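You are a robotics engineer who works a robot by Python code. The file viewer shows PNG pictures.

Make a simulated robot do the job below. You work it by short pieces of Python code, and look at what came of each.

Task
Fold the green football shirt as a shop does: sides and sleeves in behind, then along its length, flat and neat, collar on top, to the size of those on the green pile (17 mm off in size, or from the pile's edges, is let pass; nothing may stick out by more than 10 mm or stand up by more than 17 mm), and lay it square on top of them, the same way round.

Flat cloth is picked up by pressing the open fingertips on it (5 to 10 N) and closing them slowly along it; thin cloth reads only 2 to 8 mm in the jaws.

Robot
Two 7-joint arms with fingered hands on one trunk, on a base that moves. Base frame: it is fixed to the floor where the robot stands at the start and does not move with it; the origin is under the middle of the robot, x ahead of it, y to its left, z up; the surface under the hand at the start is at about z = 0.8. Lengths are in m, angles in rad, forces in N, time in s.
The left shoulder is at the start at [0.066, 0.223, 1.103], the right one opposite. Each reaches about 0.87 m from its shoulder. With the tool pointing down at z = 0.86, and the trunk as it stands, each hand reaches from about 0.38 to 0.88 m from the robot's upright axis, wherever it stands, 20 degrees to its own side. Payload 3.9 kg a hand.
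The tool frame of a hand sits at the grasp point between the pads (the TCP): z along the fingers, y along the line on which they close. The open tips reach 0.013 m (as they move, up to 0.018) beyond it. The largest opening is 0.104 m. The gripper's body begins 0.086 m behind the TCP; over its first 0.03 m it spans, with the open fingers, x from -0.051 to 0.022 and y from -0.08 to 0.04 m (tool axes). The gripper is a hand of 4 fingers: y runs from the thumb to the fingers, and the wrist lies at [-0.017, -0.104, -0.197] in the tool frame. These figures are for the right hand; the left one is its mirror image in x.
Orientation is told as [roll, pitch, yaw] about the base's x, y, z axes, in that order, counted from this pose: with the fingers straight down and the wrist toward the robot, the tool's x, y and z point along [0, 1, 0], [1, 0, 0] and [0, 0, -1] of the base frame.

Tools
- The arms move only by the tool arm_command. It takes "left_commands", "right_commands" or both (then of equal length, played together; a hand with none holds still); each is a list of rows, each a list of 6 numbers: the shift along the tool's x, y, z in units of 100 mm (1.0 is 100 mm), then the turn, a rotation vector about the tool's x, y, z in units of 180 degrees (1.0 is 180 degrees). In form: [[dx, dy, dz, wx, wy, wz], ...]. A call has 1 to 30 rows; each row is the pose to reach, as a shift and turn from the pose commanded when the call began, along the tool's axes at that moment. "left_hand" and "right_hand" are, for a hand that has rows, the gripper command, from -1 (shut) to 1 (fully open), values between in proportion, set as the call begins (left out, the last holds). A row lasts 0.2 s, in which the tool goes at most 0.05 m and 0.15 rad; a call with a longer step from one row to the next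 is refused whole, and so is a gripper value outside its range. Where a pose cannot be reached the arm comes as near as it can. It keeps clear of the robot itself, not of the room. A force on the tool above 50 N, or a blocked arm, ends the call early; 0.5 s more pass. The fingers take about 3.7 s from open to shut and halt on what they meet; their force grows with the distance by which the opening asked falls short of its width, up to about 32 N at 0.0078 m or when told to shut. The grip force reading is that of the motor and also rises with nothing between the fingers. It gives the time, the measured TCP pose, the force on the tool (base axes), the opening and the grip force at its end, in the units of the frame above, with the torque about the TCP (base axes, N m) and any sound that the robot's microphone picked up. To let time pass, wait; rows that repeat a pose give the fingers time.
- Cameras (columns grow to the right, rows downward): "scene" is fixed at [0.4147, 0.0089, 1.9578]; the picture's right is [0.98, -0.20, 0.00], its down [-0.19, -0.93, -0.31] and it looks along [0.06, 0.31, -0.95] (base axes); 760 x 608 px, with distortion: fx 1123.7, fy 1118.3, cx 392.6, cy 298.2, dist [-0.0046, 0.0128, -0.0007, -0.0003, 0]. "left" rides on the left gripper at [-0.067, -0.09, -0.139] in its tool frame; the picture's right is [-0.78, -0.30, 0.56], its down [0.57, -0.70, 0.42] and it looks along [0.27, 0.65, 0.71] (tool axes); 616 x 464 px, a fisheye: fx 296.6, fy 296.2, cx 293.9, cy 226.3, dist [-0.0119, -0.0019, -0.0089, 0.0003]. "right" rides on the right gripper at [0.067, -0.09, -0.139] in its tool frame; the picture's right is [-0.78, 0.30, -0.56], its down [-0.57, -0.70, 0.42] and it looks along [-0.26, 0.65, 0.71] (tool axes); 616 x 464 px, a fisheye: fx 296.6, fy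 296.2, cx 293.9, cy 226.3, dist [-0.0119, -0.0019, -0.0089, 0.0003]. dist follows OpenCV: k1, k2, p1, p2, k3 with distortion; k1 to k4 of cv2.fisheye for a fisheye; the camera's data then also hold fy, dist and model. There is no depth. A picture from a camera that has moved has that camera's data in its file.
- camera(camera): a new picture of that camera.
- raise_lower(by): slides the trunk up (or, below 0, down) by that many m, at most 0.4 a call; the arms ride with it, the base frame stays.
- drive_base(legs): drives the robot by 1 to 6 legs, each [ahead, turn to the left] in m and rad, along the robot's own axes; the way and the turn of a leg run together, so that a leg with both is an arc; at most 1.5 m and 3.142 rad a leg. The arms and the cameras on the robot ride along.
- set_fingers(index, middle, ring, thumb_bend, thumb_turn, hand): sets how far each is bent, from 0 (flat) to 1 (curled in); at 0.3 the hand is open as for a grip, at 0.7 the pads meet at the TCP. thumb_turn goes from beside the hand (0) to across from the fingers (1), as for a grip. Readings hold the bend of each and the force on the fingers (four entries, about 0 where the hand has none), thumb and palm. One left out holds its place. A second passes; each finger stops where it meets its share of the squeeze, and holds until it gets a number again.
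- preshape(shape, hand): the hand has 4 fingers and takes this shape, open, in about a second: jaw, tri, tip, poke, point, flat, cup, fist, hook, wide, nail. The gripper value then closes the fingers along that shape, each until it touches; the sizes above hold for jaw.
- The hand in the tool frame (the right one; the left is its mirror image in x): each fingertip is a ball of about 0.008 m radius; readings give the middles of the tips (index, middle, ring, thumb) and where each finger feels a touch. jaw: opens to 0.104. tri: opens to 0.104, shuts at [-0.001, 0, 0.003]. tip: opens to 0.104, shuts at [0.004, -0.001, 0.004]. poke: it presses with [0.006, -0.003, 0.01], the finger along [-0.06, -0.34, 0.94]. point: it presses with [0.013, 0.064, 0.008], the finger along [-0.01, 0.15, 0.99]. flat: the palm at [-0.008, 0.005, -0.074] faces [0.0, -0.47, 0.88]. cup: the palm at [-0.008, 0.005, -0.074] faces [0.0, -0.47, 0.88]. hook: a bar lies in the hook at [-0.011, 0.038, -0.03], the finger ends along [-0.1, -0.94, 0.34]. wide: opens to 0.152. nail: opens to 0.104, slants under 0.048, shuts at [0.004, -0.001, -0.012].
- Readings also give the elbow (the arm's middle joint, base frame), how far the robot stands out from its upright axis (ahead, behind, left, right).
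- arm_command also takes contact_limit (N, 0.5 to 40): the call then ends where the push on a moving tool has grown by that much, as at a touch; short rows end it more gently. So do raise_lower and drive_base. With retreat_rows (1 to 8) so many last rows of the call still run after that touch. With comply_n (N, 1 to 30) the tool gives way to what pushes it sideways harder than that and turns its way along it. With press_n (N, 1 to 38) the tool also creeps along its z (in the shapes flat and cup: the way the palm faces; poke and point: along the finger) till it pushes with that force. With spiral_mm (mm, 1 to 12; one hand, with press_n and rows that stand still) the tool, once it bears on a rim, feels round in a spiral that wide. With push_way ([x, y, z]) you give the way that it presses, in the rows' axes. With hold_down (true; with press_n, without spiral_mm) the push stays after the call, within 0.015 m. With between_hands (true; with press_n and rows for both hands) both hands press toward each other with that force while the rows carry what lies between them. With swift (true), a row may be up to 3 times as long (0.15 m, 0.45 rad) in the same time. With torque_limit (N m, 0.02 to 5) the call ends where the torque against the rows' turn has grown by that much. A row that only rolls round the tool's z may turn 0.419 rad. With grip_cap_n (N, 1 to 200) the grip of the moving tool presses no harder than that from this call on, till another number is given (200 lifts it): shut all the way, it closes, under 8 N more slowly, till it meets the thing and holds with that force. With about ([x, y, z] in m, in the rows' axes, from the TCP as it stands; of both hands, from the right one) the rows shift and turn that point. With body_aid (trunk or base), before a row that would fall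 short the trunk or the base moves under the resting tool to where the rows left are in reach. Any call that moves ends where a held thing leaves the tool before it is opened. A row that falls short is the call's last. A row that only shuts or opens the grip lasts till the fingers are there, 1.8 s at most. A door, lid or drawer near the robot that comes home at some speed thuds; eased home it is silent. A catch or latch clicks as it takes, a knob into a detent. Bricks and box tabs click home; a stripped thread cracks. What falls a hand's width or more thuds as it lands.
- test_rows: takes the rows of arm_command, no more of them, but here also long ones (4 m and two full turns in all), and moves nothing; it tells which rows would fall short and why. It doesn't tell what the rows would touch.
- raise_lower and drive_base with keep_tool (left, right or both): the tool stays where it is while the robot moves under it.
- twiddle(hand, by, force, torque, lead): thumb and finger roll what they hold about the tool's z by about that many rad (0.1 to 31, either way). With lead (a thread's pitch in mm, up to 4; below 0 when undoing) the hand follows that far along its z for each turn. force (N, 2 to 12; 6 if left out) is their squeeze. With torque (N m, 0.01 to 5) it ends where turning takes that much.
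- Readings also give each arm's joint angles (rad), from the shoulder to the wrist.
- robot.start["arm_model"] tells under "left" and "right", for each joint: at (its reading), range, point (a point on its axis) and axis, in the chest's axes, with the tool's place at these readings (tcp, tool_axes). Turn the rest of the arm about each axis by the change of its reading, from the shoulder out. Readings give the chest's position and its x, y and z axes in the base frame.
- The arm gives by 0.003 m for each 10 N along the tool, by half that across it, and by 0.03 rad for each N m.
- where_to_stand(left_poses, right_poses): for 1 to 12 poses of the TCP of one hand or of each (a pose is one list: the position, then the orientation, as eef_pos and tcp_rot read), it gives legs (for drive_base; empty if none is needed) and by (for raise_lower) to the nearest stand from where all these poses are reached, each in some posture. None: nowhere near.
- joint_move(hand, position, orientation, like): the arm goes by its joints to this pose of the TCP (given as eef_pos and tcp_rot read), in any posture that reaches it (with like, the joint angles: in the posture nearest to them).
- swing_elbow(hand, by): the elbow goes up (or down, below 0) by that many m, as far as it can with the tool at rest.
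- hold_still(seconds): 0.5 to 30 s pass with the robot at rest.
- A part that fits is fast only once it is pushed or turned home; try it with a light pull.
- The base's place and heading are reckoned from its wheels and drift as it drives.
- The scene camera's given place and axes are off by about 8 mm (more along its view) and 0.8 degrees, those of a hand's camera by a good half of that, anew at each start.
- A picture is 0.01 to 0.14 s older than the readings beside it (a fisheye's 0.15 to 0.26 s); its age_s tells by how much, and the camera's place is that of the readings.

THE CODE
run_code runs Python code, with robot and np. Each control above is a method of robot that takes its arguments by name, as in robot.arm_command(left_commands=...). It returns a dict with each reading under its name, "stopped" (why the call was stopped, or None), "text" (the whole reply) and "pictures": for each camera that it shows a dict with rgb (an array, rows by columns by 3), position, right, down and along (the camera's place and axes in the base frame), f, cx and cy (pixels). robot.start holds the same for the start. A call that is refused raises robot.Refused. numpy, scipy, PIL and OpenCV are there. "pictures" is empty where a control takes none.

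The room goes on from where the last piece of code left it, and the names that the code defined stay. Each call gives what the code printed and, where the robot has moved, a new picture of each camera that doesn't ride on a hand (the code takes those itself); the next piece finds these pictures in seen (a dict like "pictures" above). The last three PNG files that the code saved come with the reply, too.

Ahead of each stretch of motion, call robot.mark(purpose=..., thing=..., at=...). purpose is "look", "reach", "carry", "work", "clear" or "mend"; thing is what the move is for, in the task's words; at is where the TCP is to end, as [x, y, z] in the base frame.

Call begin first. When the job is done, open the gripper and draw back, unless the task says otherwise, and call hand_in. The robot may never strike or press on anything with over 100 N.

Request:
begin()

```text
The code runs in /workdir/runs/start0.
t: 0.0
left_eef_pos: [0.414, 0.4411, 1.0694]
left_tcp_rot: [0.002, -0.005, -0.009]
left_contact_force: [0.0, 0.0, 0.0]
left_wrist_torque: [0.0, 0.0, 0.0]
left_gripper_width: 0.1037
left_grip_force: 0.0
left_shape: jaw
left_bend: [0.3, 0.3, 0.3, 0.3, 0.98]
left_finger forces: [0.1, 0.1, 0.1, 0.0, 0.0, 0.0]
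left_fingertips: [[-0.0122, 0.0586, 0.0027], [0.0109, 0.0593, 0.0046], [0.0349, 0.0595, 0.0002], [-0.0001, -0.0603, 0.0016]]
left_joint angles: [-0.19, 1.21, 0.85, 2.278, 1.415, -1.698, 0.379]
left_elbow: [0.055, 0.502, 1.021]
right_eef_pos: [0.4988, 0.0633, 1.0658]
right_tcp_rot: [0.001, -0.005, -0.003]
right_contact_force: [0.0, 0.0, 0.0]
right_wrist_torque: [0.0, 0.0, 0.0]
right_gripper_width: 0.1037
right_grip_force: 0.0
right_shape: jaw
right_bend: [0.3, 0.3, 0.3, 0.3, 0.98]
right_finger forces: [0.0, 0.1, 0.0, 0.1, 0.1, 0.0]
right_fingertips: [[0.0126, 0.0591, 0.0032], [-0.0107, 0.059, 0.0034], [-0.035, 0.0594, -0.0002], [-0.0005, -0.06, 0.0009]]
right_joint angles: [1.745, 0.733, -1.093, 1.709, -1.894, 1.644, -1.831]
right_elbow: [0.357, -0.2909, 1.212]
trunk travel left (down, up): [-0.555, 0.385]
robot x, y, heading: [0.0004, 0.0005, 0.005]
stands out: [0.58, 0.24, 0.57, 0.35]
chest position: [0.0003, -0.0001, 1.1053]
chest axes: [[1.0, 0.0, -0.0002], [0.0, 1.0, -0.0002], [0.0002, 0.0002, 1.0]]
at 0 s; pictures: scene
```

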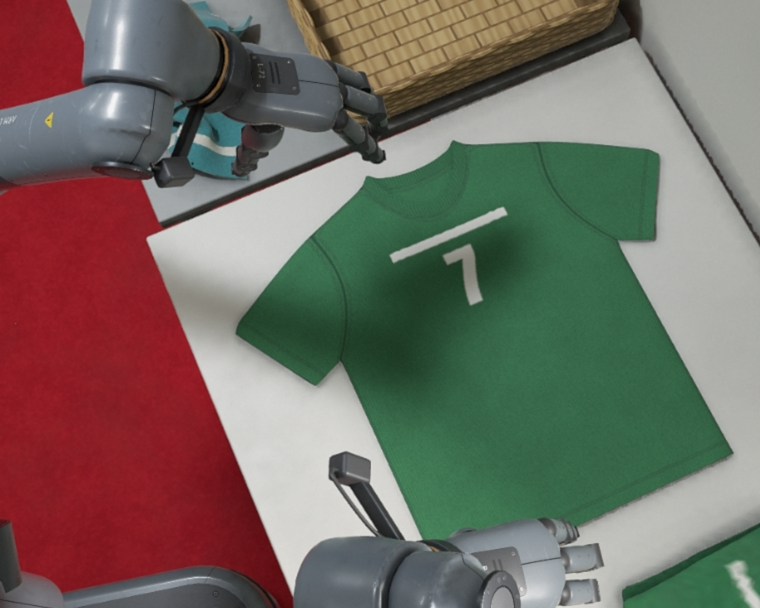

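```python
from PIL import Image
import cv2
print(robot.start.keys())
pics={}
for c in ['scene','left','right']:
    r=robot.camera(camera=c)
    p=r['pictures'][c]; pics[c]=p
    print(c,{k:v for k,v in p.items() if k!='rgb'})
    Image.fromarray(p['rgb']).resize((p['rgb'].shape[1]*2,p['rgb'].shape[0]*2),Image.LANCZOS).save(f'{c}0.png')
print(robot.start['arm_model'])
```

```text
dict_keys(['stopped', 'text', 't', 'left_eef_pos', 'left_tcp_rot', 'left_contact_force', 'left_wrist_torque', 'left_gripper_width', 'left_grip_force', 'left_shape', 'left_bend', 'left_finger forces', 'left_fingertips', 'left_joint angles', 'left_elbow', 'right_eef_pos', 'right_tcp_rot', 'right_contact_force', 'right_wrist_torque', 'right_gripper_width', 'right_grip_force', 'right_shape', 'right_bend', 'right_finger forces', 'right_fingertips', 'right_joint angles', 'right_elbow', 'trunk travel left (down, up)', 'robot x, y, heading', 'stands out', 'chest position', 'chest axes', 'pictures', 'arm_model'])
scene {'position': array([0.4147, 0.0089, 1.9578]), 'right': array([ 0.9796, -0.2012,  0.    ]), 'down': array([-0.191 , -0.9299, -0.3144]), 'along': array([ 0.0632,  0.3079, -0.9493]), 'f': 1123.7, 'cx': 392.6, 'cy': 298.2, 'fy': 1118.3, 'dist': array([-0.0046,  0.0128, -0.0007, -0.0003,  0.    ]), 'model': 'radial', 'age_s': 0.093}
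left {'position': array([0.3221, 0.3754, 1.2087]), 'right': array([-0.3005, -0.773 , -0.5589]), 'down': array([-0.6953,  0.5786, -0.4264]), 'along': array([ 0.6529,  0.2605, -0.7112]), 'f': 296.6, 'cx': 293.9, 'cy': 226.3, 'fy': 296.2, 'dist': array([-0.0119, -0.0019, -0.0089,  0.0003]), 'model': 'fisheye', 'age_s': 0.191}
right {'position': array([0.4087, 0.1302, 1.2046]), 'right': array([ 0.2924, -0.7767,  0.5581]), 'down': array([-0.7015, -0.5708, -0.4268]), 'along': array([ 0.65  , -0.2667, -0.7117]), 'f': 296.6, 'cx': 293.9, 'cy': 226.3, 'fy': 296.2, 'dist': array([-0.0119, -0.0019, -0.0089,  0.0003]), 'model': 'fisheye', 'age_s': 0.206}
{'left': {'at': [-0.19007, 1.21021, 0.8505, 2.278, 1.41581, -1.69873, 0.37891], 'range': [[-1.15192, 2.96706], [-0.40143, 2.56563], [-2.56563, 2.56563], [0.03491, 2.51327], [-2.86234, 2.86234], [-2.00713, 2.00713], [-3.00197, 3.00197]], 'point': [[0.0698, 0.1534, -0.0029], [0.0659, 0.2228, -0.0025], [0.0559, 0.3037, -0.0322], [0.0551, 0.5015, -0.0843], [0.1384, 0.4877, -0.0091], [0.3082, 0.4581, 0.1575], [0.3416, 0.4579, 0.1138]], 'axis': [[0.0001, -0.9553, -0.2957], [0.982, 0.0558, -0.1802], [0.1158, -0.9325, 0.3421], [0.6399, -0.1934, -0.7437], [-0.6528, 0.3739, -0.6588], [-0.3019, -0.926, -0.2265], [-0.6059, 0.003, 0.7956]], 'slides': [False, False, False, False, False, False, False], 'tcp': [0.4135, 0.4409, -0.0385], 'tool_axes': [[0.0082, 1.0, 0.0025], [1.0, -0.0082, 0.0051], [0.0051, 0.0025, -1.0]]}, 'right': {'at': [1.74463, 0.73374, -1.09345, 1.7085, -1.89316, 1.64462, -1.8312], 'range': [[-1.15192, 2.96706], [-0.40143, 2.56563], [-2.56563, 2.56563], [0.03491, 2.51327], [-2.86234, 2.86234], [-2.00713, 2.00713], [-3.00197, 3.00197]], 'point': [[0.0698, -0.1537, -0.0029], [0.09, -0.2161, 0.0201], [0.1676, -0.2469, 0.0439], [0.3571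, -0.2913, 0.107], [0.4023, -0.193, 0.1397], [0.3928, 0.0462, 0.1538], [0.4261, 0.0462, 0.11]], 'axis': [[-0.0001, -0.9554, 0.2954], [0.1732, -0.2909, -0.9409], [0.8937, -0.3551, 0.2743], [-0.344, -0.1498, 0.9269], [0.1626, 0.9628, 0.216], [-0.7681, 0.2609, -0.5848], [0.6057, -0.0005, -0.7957]], 'slides': [False, False, False, False, False, False, False], 'tcp': [0.4982, 0.063, -0.0423], 'tool_axes': [[0.0031, 1.0, 0.0018], [1.0, -0.0031, 0.0048], [0.0048, 0.0018, -1.0]]}}
at 0 s; pictures: scene0.png, left0.png, right0.png
```

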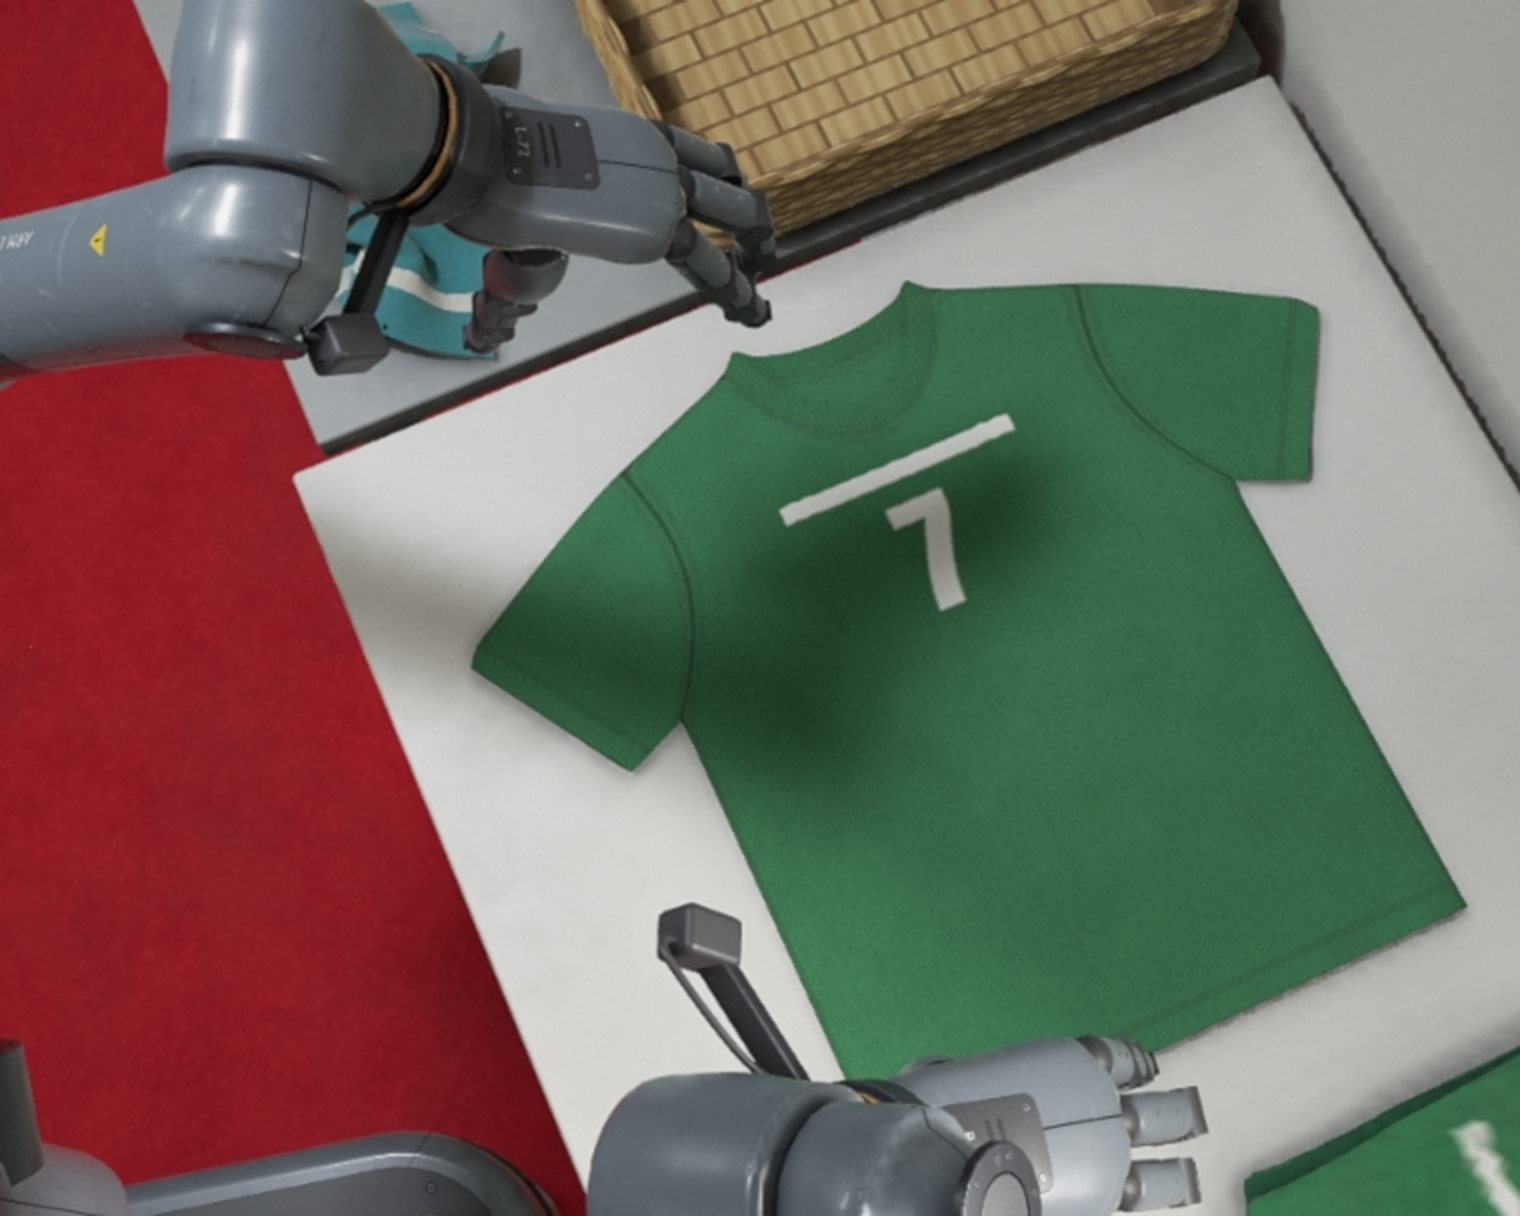

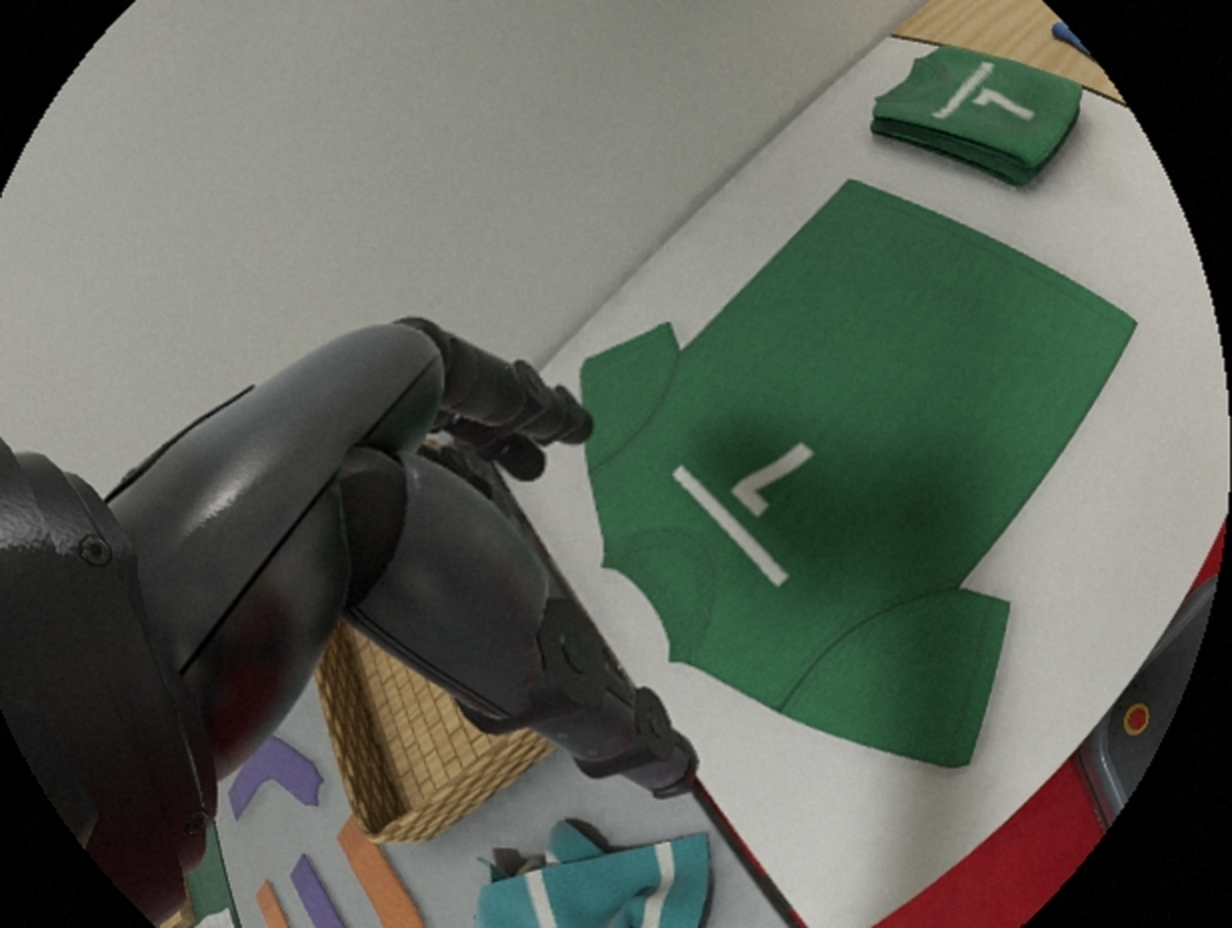

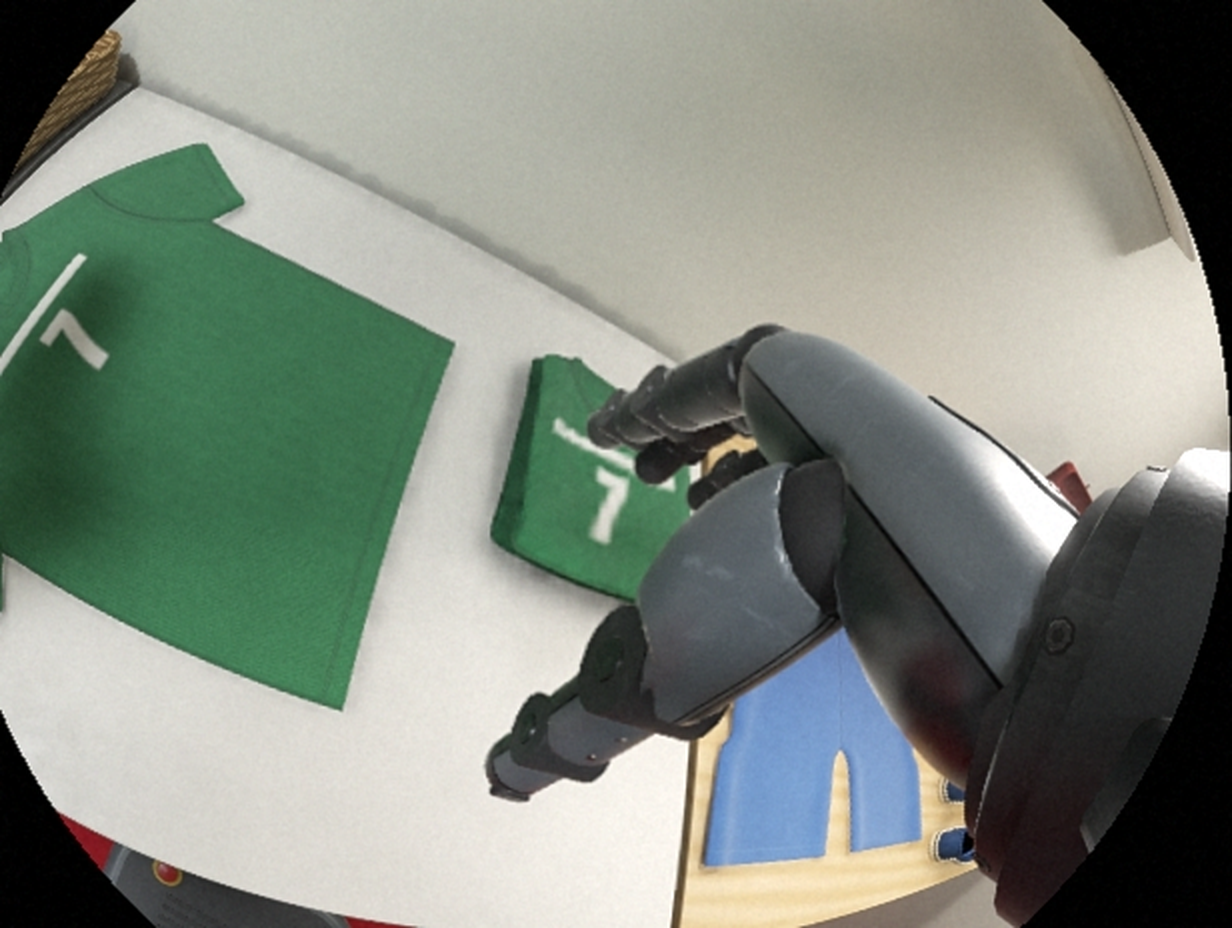

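```python
def project(p,P):
    P=np.asarray(P,float); d=P-p['position']
    x=d@p['right']; y=d@p['down']; z=d@p['along']
    k=p['dist']
    if p['model']=='fisheye':
        r=np.hypot(x,y); th=np.arctan2(r,z)
        td=th*(1+k[0]*th**2+k[1]*th**4+k[2]*th**6+k[3]*th**8)
        s=td/np.maximum(r,1e-9)
        u=p['f']*x*s+p['cx']; v=p['fy']*y*s+p['cy']
        u=np.where(th>1.25,-1,u)
    else:
        a=x/z;b=y/z;r2=a*a+b*b
        g=1+k[0]*r2+k[1]*r2**2+k[4]*r2**3
        u=p['f']*(a*g+2*k[2]*a*b+k[3]*(r2+2*a*a))+p['cx']
        v=p['fy']*(b*g+k[2]*(r2+2*b*b)+2*k[3]*a*b)+p['cy']
    return np.stack([u,v],-1)
def ray(p,uv):
    K=np.array([[p['f'],0,p['cx']],[0,p['fy'],p['cy']],[0,0,1]])
    pt=np.array(uv,float).reshape(-1,1,2)
    if p['model']=='fisheye': n=cv2.fisheye.undistortPoints(pt,K,np.array(p['dist'],float))
    else: n=cv2.undistortPoints(pt,K,np.array(p['dist'],float))
    n=n.reshape(-1,2)
    d=n[:,:1]*p['right']+n[:,1:]*p['down']+p['along']
    d/=np.linalg.norm(d,axis=1,keepdims=True)
    return d[0] if np.ndim(uv)==1 else d
def onz(p,uv,z):
    d=ray(p,uv); t=(z-p['position'][2])/d[...,2]
    return p['position']+d*np.asarray(t)[...,None]
def tri(obs):
    A=np.zeros((3,3));b=np.zeros(3)
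    for p,uv in obs:
        d=ray(p,uv);M=np.eye(3)-np.outer(d,d);A+=M;b+=M@p['position']
    X=np.linalg.solve(A,b)
    return X,[np.linalg.norm(np.cross(X-p['position'],ray(p,uv))) for p,uv in obs]
def ortho(p,z,x0=0.15,x1=1.05,y0=-0.4,y1=0.75,res=0.001,grid=0.1,fn=None):
    xs=np.arange(x1,x0,-res); ys=np.arange(y1,y0,-res)
    Y,X=np.meshgrid(ys,xs)
    uv=project(p,np.stack([X,Y,np.full_like(X,z)],-1)).astype(np.float32)
    im=cv2.remap(p['rgb'],uv[...,0],uv[...,1],cv2.INTER_CUBIC)
    if grid:
        o=im.copy()
        for x in np.arange(np.ceil(x0/grid)*grid,x1,grid):
            r=int(round((x1-x)/res)); cv2.line(o,(0,r),(im.shape[1],r),(255,255,0),1); cv2.putText(im,f'{x:.2f}',(2,r-2),0,0.45,(0,0,255),1);cv2.putText(o,f'{x:.2f}',(2,r-2),0,0.45,(0,0,255),1)
        for y in np.arange(np.ceil(y0/grid)*grid,y1,grid):
            c=int(round((y1-y)/res)); cv2.line(o,(c,0),(c,im.shape[0]),(255,255,0),1); cv2.putText(im,f'{y:.2f}',(c+2,12),0,0.45,(0,0,255),1);cv2.putText(o,f'{y:.2f}',(c+2,12),0,0.45,(0,0,255),1)
        im=cv2.addWeighted(im,0.65,o,0.35,0)
    if fn: Image.fromarray(im).save(fn)
    return im
S,L,R=pics['scene'],pics['left'],pics['right']
h=lambda u,v:((u-0.5)/2,(v-0.5)/2)
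for n,obs in {'hem far':[(S,h(1467,906)),(L,h(850,179)),(R,h(455,343))],'hem near':[(L,h(1137,323)),(R,h(343,711))],
 'armpit far':[(S,h(1235,481)),(L,h(680,349)),(R,h(214,221))],'sleeve far low':[(S,h(1311,479)),(L,h(670,322)),(R,h(245,203))],
 'sleeve near low':[(S,h(632,771)),(L,h(1010,603))],'armpit near':[(S,h(682,721)),(L,h(962,587))],'collar near':[(S,h(733,352)),(L,h(671,660))],'collar far':[(S,h(906,281)),(L,h(604,566))],'tablecorner':[(S,h(1271,76)),(R,h(141,86))]}.items():
    X,e=tri(obs); print(n,X.round(4),np.round(e,4))
for c in pics: ortho(pics[c],0.8,fn=f'o_{c}.png')
```

```text
hem far [0.7965 0.1404 0.7977] [0.0101 0.0097 0.0033]
hem near [0.4613 0.0677 0.8024] [0.0018 0.0018]
armpit far [0.7455 0.4009 0.7925] [0.0053 0.0057 0.0048]
sleeve far low [0.7854 0.3939 0.7942] [0.0062 0.0069 0.0068]
sleeve near low [0.3818 0.3026 0.7967] [0.0111 0.0111]
armpit near [0.4133 0.3247 0.7898] [0.0115 0.0115]
collar near [0.4948 0.5534 0.7479] [0.0033 0.0033]
collar far [0.6021 0.5702 0.7667] [0.0024 0.0024]
tablecorner [0.8357 0.6515 0.7935] [0.0047 0.0047]
at 0 s; pictures: o_scene.png, o_left.png, o_right.png
```

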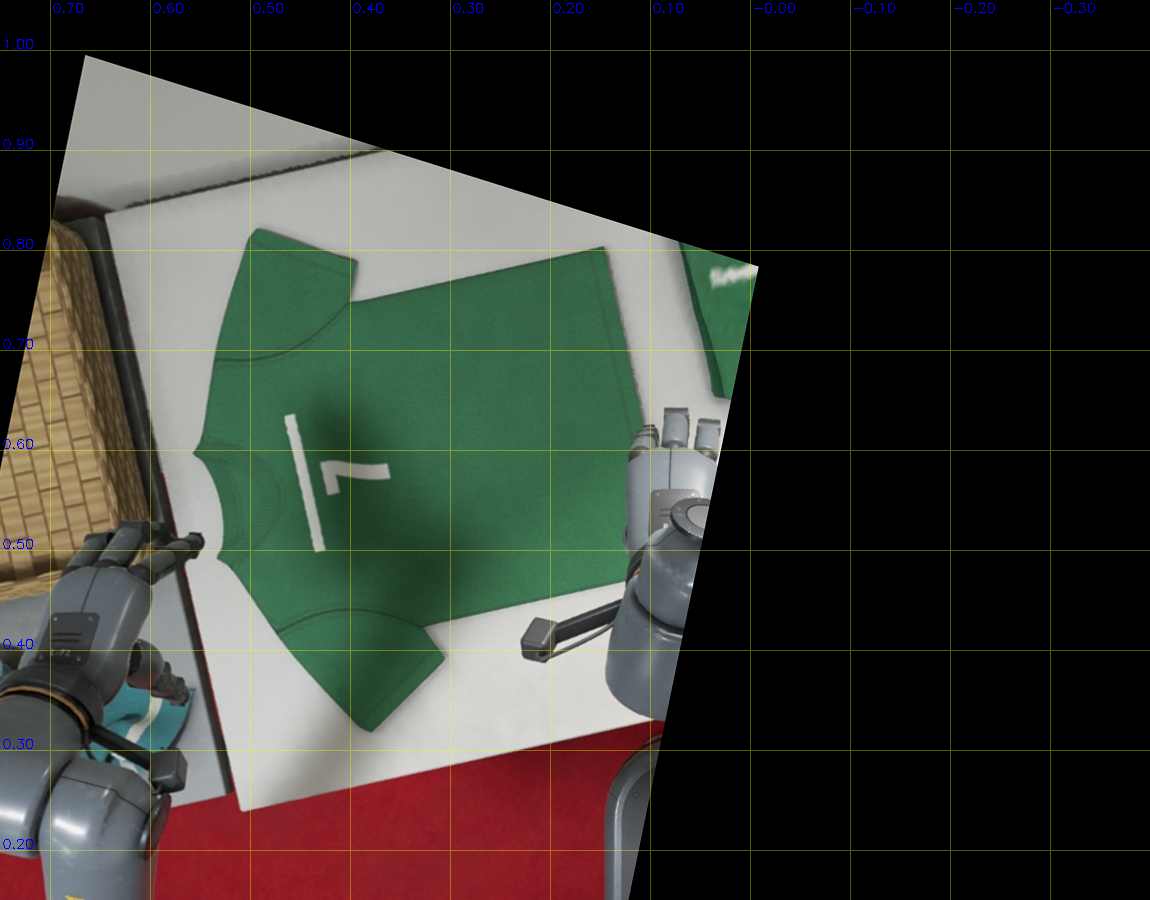

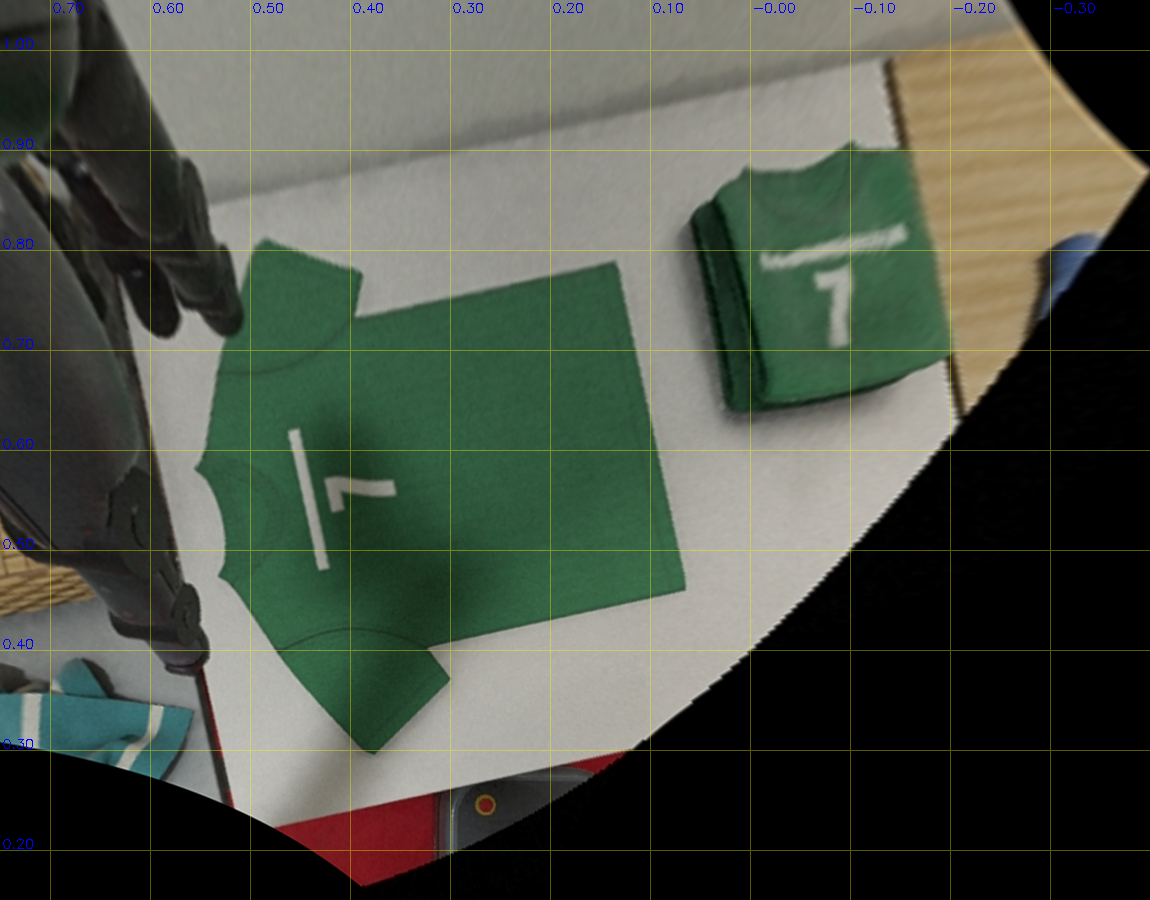

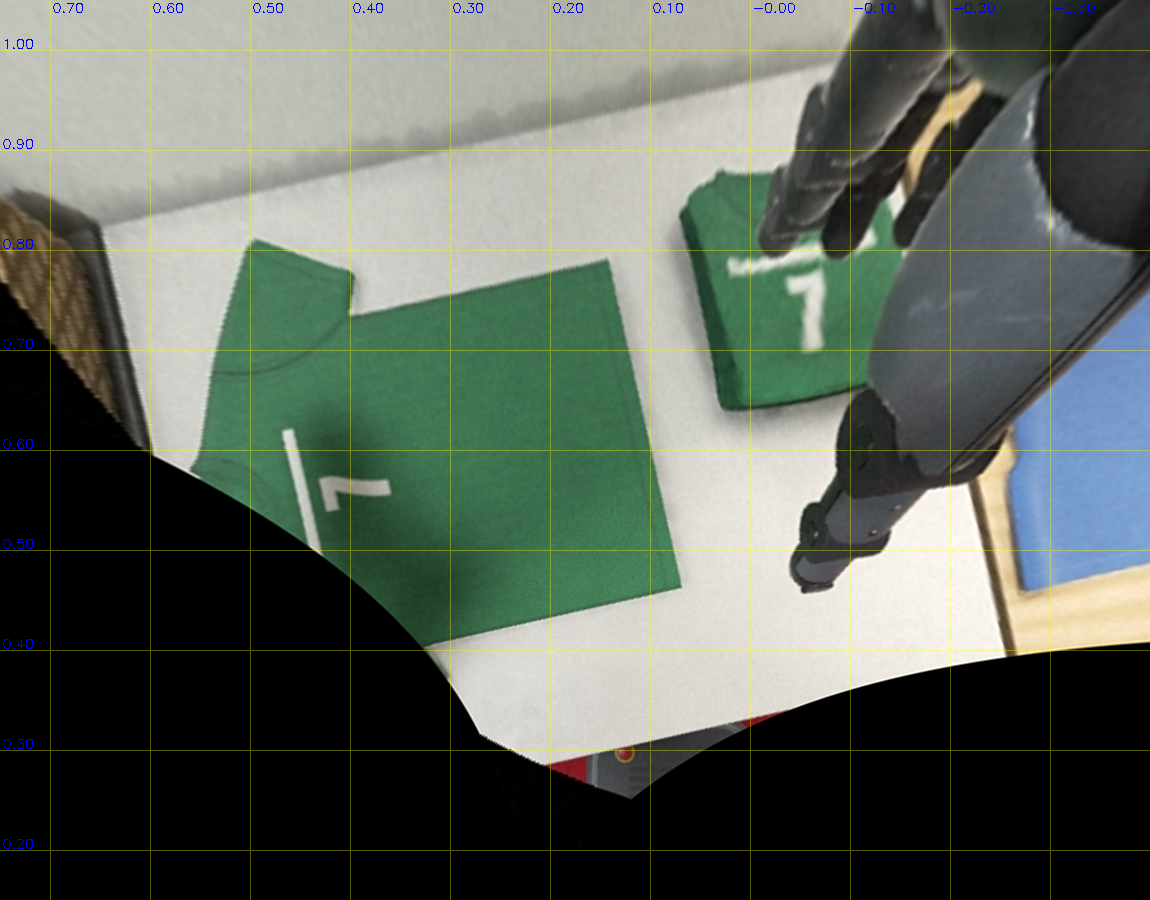

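```python
def snap(c,n=4):
    ps=[robot.camera(camera=c)['pictures'][c] for _ in range(n)]
    p=dict(ps[-1]); p['rgb']=np.mean([q['rgb'].astype(float) for q in ps],0).round().astype(np.uint8); return p
S,L,R=snap('scene'),snap('left'),snap('right')
S0,L0,R0=S,L,R
def crop(p,u0,v0,u1,v1,s,fn=None,gam=0.75,step=10):
    im=p['rgb'][v0:v1,u0:u1]
    im=cv2.resize(im,None,fx=s,fy=s,interpolation=cv2.INTER_CUBIC)
    im=(255*(im/255.)**gam).astype(np.uint8).copy()
    for u in range((u0//step+1)*step,u1,step):
        c=int((u-u0+0.5)*s); cv2.line(im,(c,0),(c,8),(255,0,0),1); cv2.putText(im,str(u),(c-12,20),0,0.38,(255,0,0),1)
    for v in range((v0//step+1)*step,v1,step):
        c=int((v-v0+0.5)*s); cv2.line(im,(0,c),(8,c),(255,0,0),1); cv2.putText(im,str(v),(10,c+4),0,0.38,(255,0,0),1)
    if fn: Image.fromarray(im).save(fn)
    return im
crop(L,420,10,560,110,8,'a.png');crop(R,230,160,370,310,7,'b.png');crop(S,330,120,560,320,5,'c.png')
```

```text
at 0 s; pictures: a.png, b.png, c.png
```

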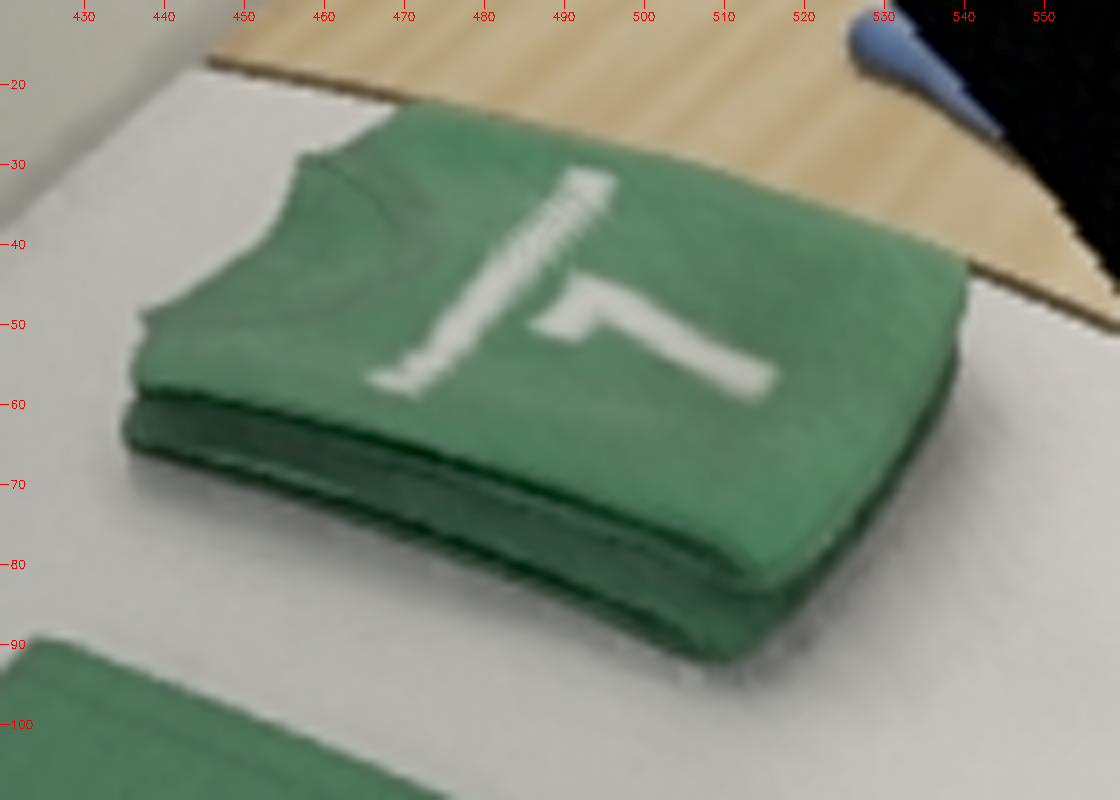

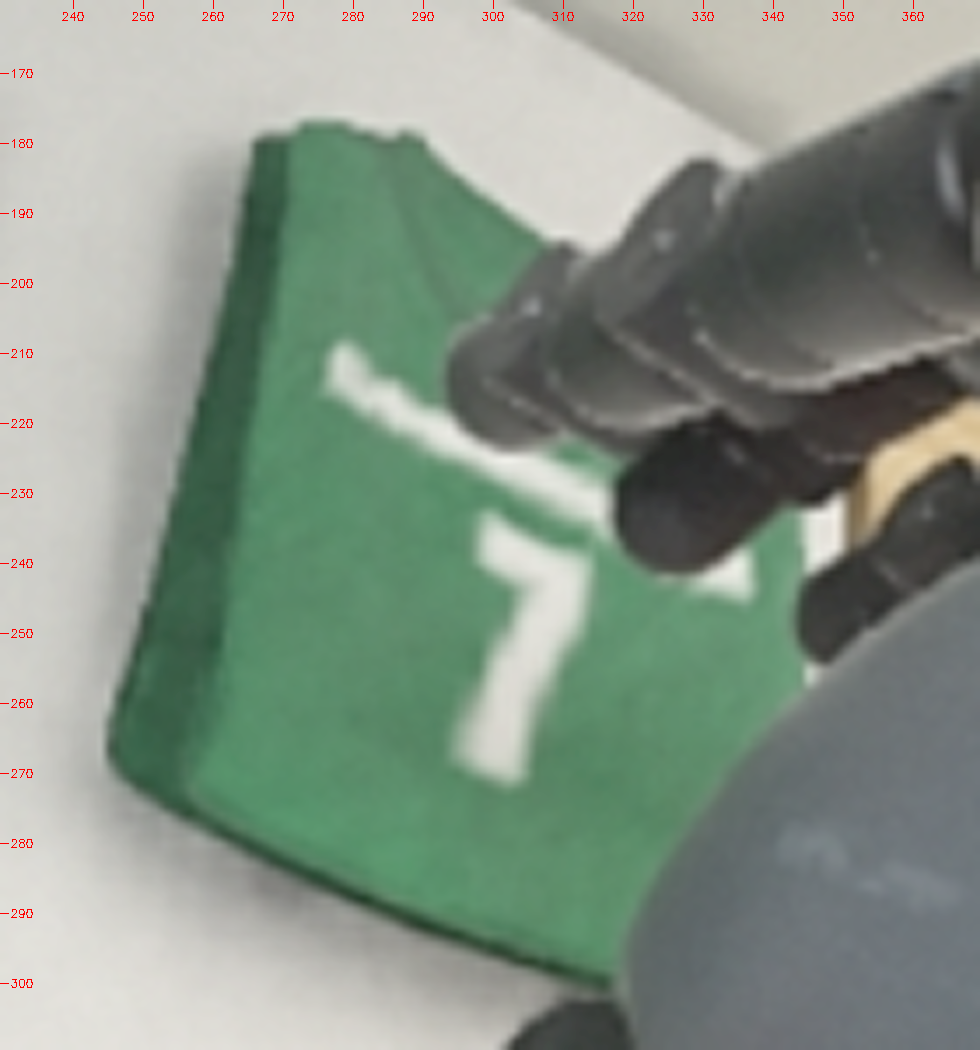

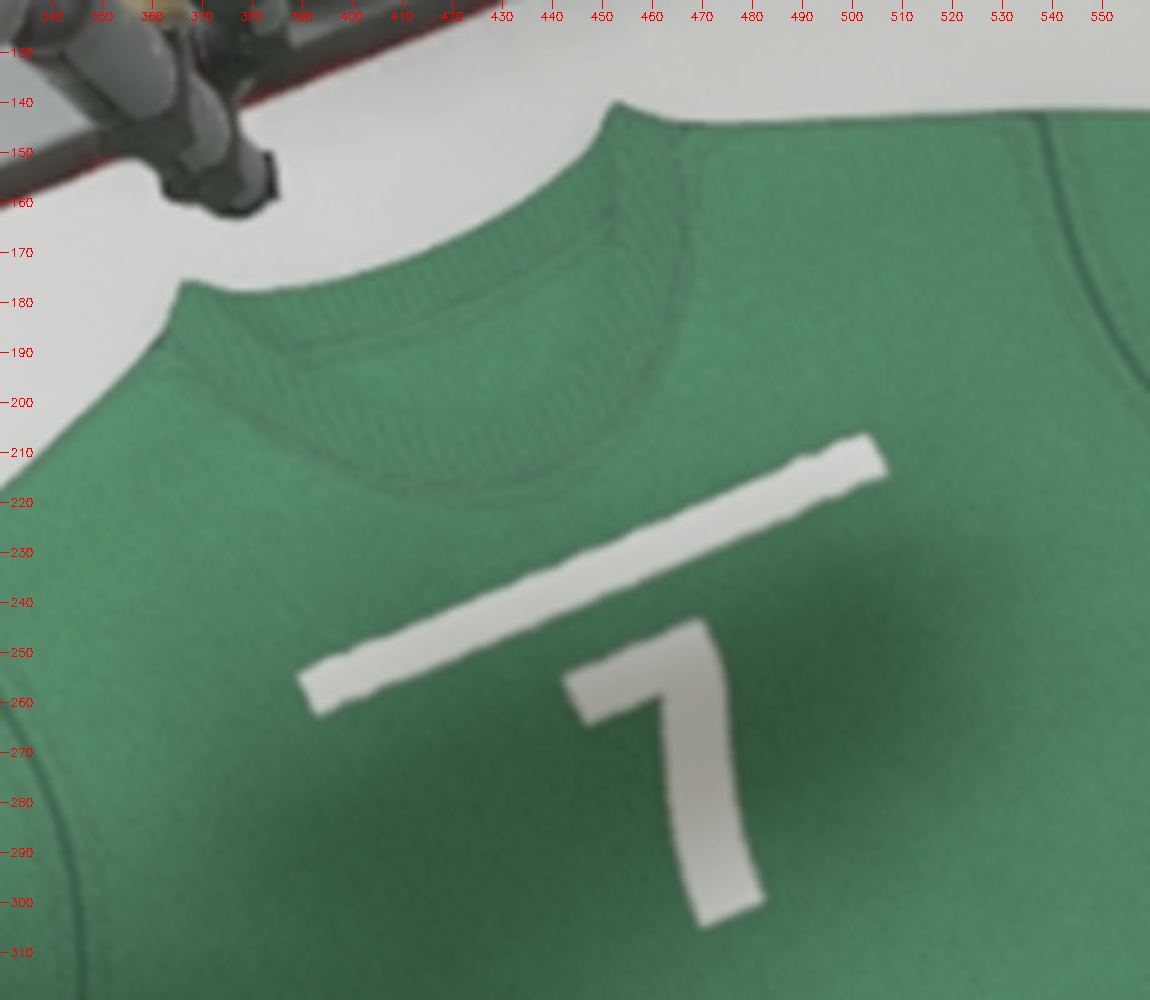

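```python
from scipy.optimize import least_squares
from scipy.spatial.transform import Rotation as Rot
def refine(p,uv,w=3):
    g=p['rgb'][...,0].astype(np.float32)
    c=cv2.cornerSubPix(g,np.array([[uv]],np.float32),(w,w),(-1,-1),(3,40,0.001))[0,0]
    return tuple(c) if np.linalg.norm(c-np.array(uv))<1.5 else tuple(uv)
obs={'hem far':{'S':h(1467,906),'L':h(850,179),'R':h(455,343)},'hem near':{'L':h(1137,323),'R':h(343,711)},
 'armpit far':{'S':h(1235,481),'L':h(680,349),'R':h(214,221)},'sleeve far low':{'S':h(1311,479),'L':h(670,322),'R':h(245,203)},
 'sleeve near low':{'S':h(632,771),'L':h(1010,603)},'armpit near':{'S':h(682,721),'L':h(962,587)},'collar near':{'S':h(733,352),'L':h(671,660)},'collar far':{'S':h(906,281),'L':h(604,566)},
 'bar far':{'S':(505,210),'L':h(679,470),'R':h(81,257)},'bar near':{'S':(391,258.5),'L':h(784,581)},'7foot':{'S':(476,302),'L':h(808,449),'R':h(103,363)}}
cams={'S':S,'L':L,'R':R}
for n in obs:
    if n[0] not in 'b7':
        for c in obs[n]: obs[n][c]=refine(cams[c],obs[n][c])
pobs={'p7foot':{'L':(515.5,57.3),'R':(299,270)},'pbarL':{'L':(468.5,57.7),'R':(277.5,212)},'pcollarL':{'L':(437,49),'R':(289,178.5)},'p7top':{'L':(487.5,50.5),'R':(298.5,236)}}
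def adj(p,x):
    q=dict(p); Rm=Rot.from_rotvec(x[3:6]).as_matrix()
    q['position']=p['position']+x[:3]
    for k in ['right','down','along']: q[k]=Rm@p[k]
    return q
names=list(obs)
def res(x):
    cs={c:adj(cams[c],x[6*i:6*i+6]) for i,c in enumerate('SLR')}
    z=x[18]; r=[]
    for j,n in enumerate(names):
        P=np.r_[x[19+2*j:21+2*j],z]
        for c,uv in obs[n].items(): r+=list((project(cs[c],P)-uv)/0.5)
    r+=list(x[0:3]/0.008)+list(x[3:6]/0.011)
    for i in (1,2): r+=list(x[6*i:6*i+3]/0.004)+list(x[6*i+3:6*i+6]/0.007)
    r.append((z-0.803)/0.008)
    return np.array(r)
x0=np.r_[np.zeros(18),0.8,np.concatenate([onz(cams[list(obs[n])[0]],obs[n][list(obs[n])[0]],0.8)[:2] for n in names])]
sol=least_squares(res,x0); x=sol.x
print(x[:18].reshape(3,6).round(4),x[18],np.abs(sol.fun).max())
cs={c:adj(cams[c],x[6*i:6*i+6]) for i,c in enumerate('SLR')}
PT={n:x[19+2*j:21+2*j] for j,n in enumerate(names)}
d=PT['hem far']-PT['hem near']; TH=np.arctan2(d[1],d[0]); print('angle',np.degrees(TH),np.linalg.norm(d))
A=np.array([np.cos(TH),np.sin(TH),0]);B=np.array([-np.sin(TH),np.cos(TH),0])
for n in PT: print(n,PT[n].round(4),round(PT[n]@A[:2],4),round(PT[n]@B[:2],4))
for n,o in pobs.items():
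    X,e=tri([(cs[c],uv) for c,uv in o.items()]); print(n,round(X@A,4),round(X@B,4),X[2].round(4),np.round(e,4))
def W(a,b,z): return a*A+b*B+np.array([0,0,z])
def T(P): P=np.asarray(P); return np.stack([P@A,P@B,P[...,2]],-1)
def tview(p,z,a0=0.28,a1=1.0,b0=-0.4,b1=0.52,res=0.0008,grid=0.05,fn=None,gam=0.8):
    q=dict(p)
    for k in ['position','right','down','along']: q[k]=T(p[k])
    q['rgb']=(255*(p['rgb']/255.)**gam).astype(np.uint8)
    return ortho(q,z,a0,a1,b0,b1,res,grid,fn)
tview(cs['S'],x[18],fn='a.png');tview(cs['L'],x[18],fn='b.png')
Image.fromarray(np.hstack([tview(cs[c],0.835,0.58,0.92,-0.35,-0.05,0.0005) for c in 'LR'])).save('c.png')
XS=x[:6].copy();XL0=x[6:12].copy();XR0=x[12:18].copy();ZC=x[18]
```

```text
[[-0.0095 -0.0036  0.0033  0.0001  0.0095  0.0006]
 [ 0.0018 -0.0012 -0.0004  0.0019  0.0033  0.005 ]
 [ 0.0006  0.0021 -0.0012 -0.0024  0.0055 -0.0033]] 0.8059860891089337 1.851440874952715
angle 12.57437143002185 0.32964161696553806
hem far [0.7815 0.1427] 0.7939 -0.0308
hem near [0.4598 0.071 ] 0.4642 -0.0308
armpit far [0.7267 0.396 ] 0.7954 0.2283
sleeve far low [0.7669 0.388 ] 0.833 0.2117
sleeve near low [0.3709 0.3011] 0.4276 0.2131
armpit near [0.4017 0.3232] 0.4624 0.228
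collar near [0.471  0.5293] 0.5749 0.4141
collar far [0.5757 0.552 ] 0.6821 0.4134
bar far [0.6135 0.4555] 0.6979 0.3111
bar near [0.4784 0.4252] 0.5595 0.3109
7foot [0.5581 0.3571] 0.6225 0.227
p7foot 0.6428 -0.1868 0.8397 [0.0003 0.0003]
pbarL 0.7276 -0.1282 0.8442 [0.0002 0.0002]
pcollarL 0.8272 -0.1451 0.8304 [0.0001 0.0001]
p7top 0.7066 -0.1784 0.8387 [0.0013 0.0013]
at 0 s; pictures: a.png, b.png, c.png
```

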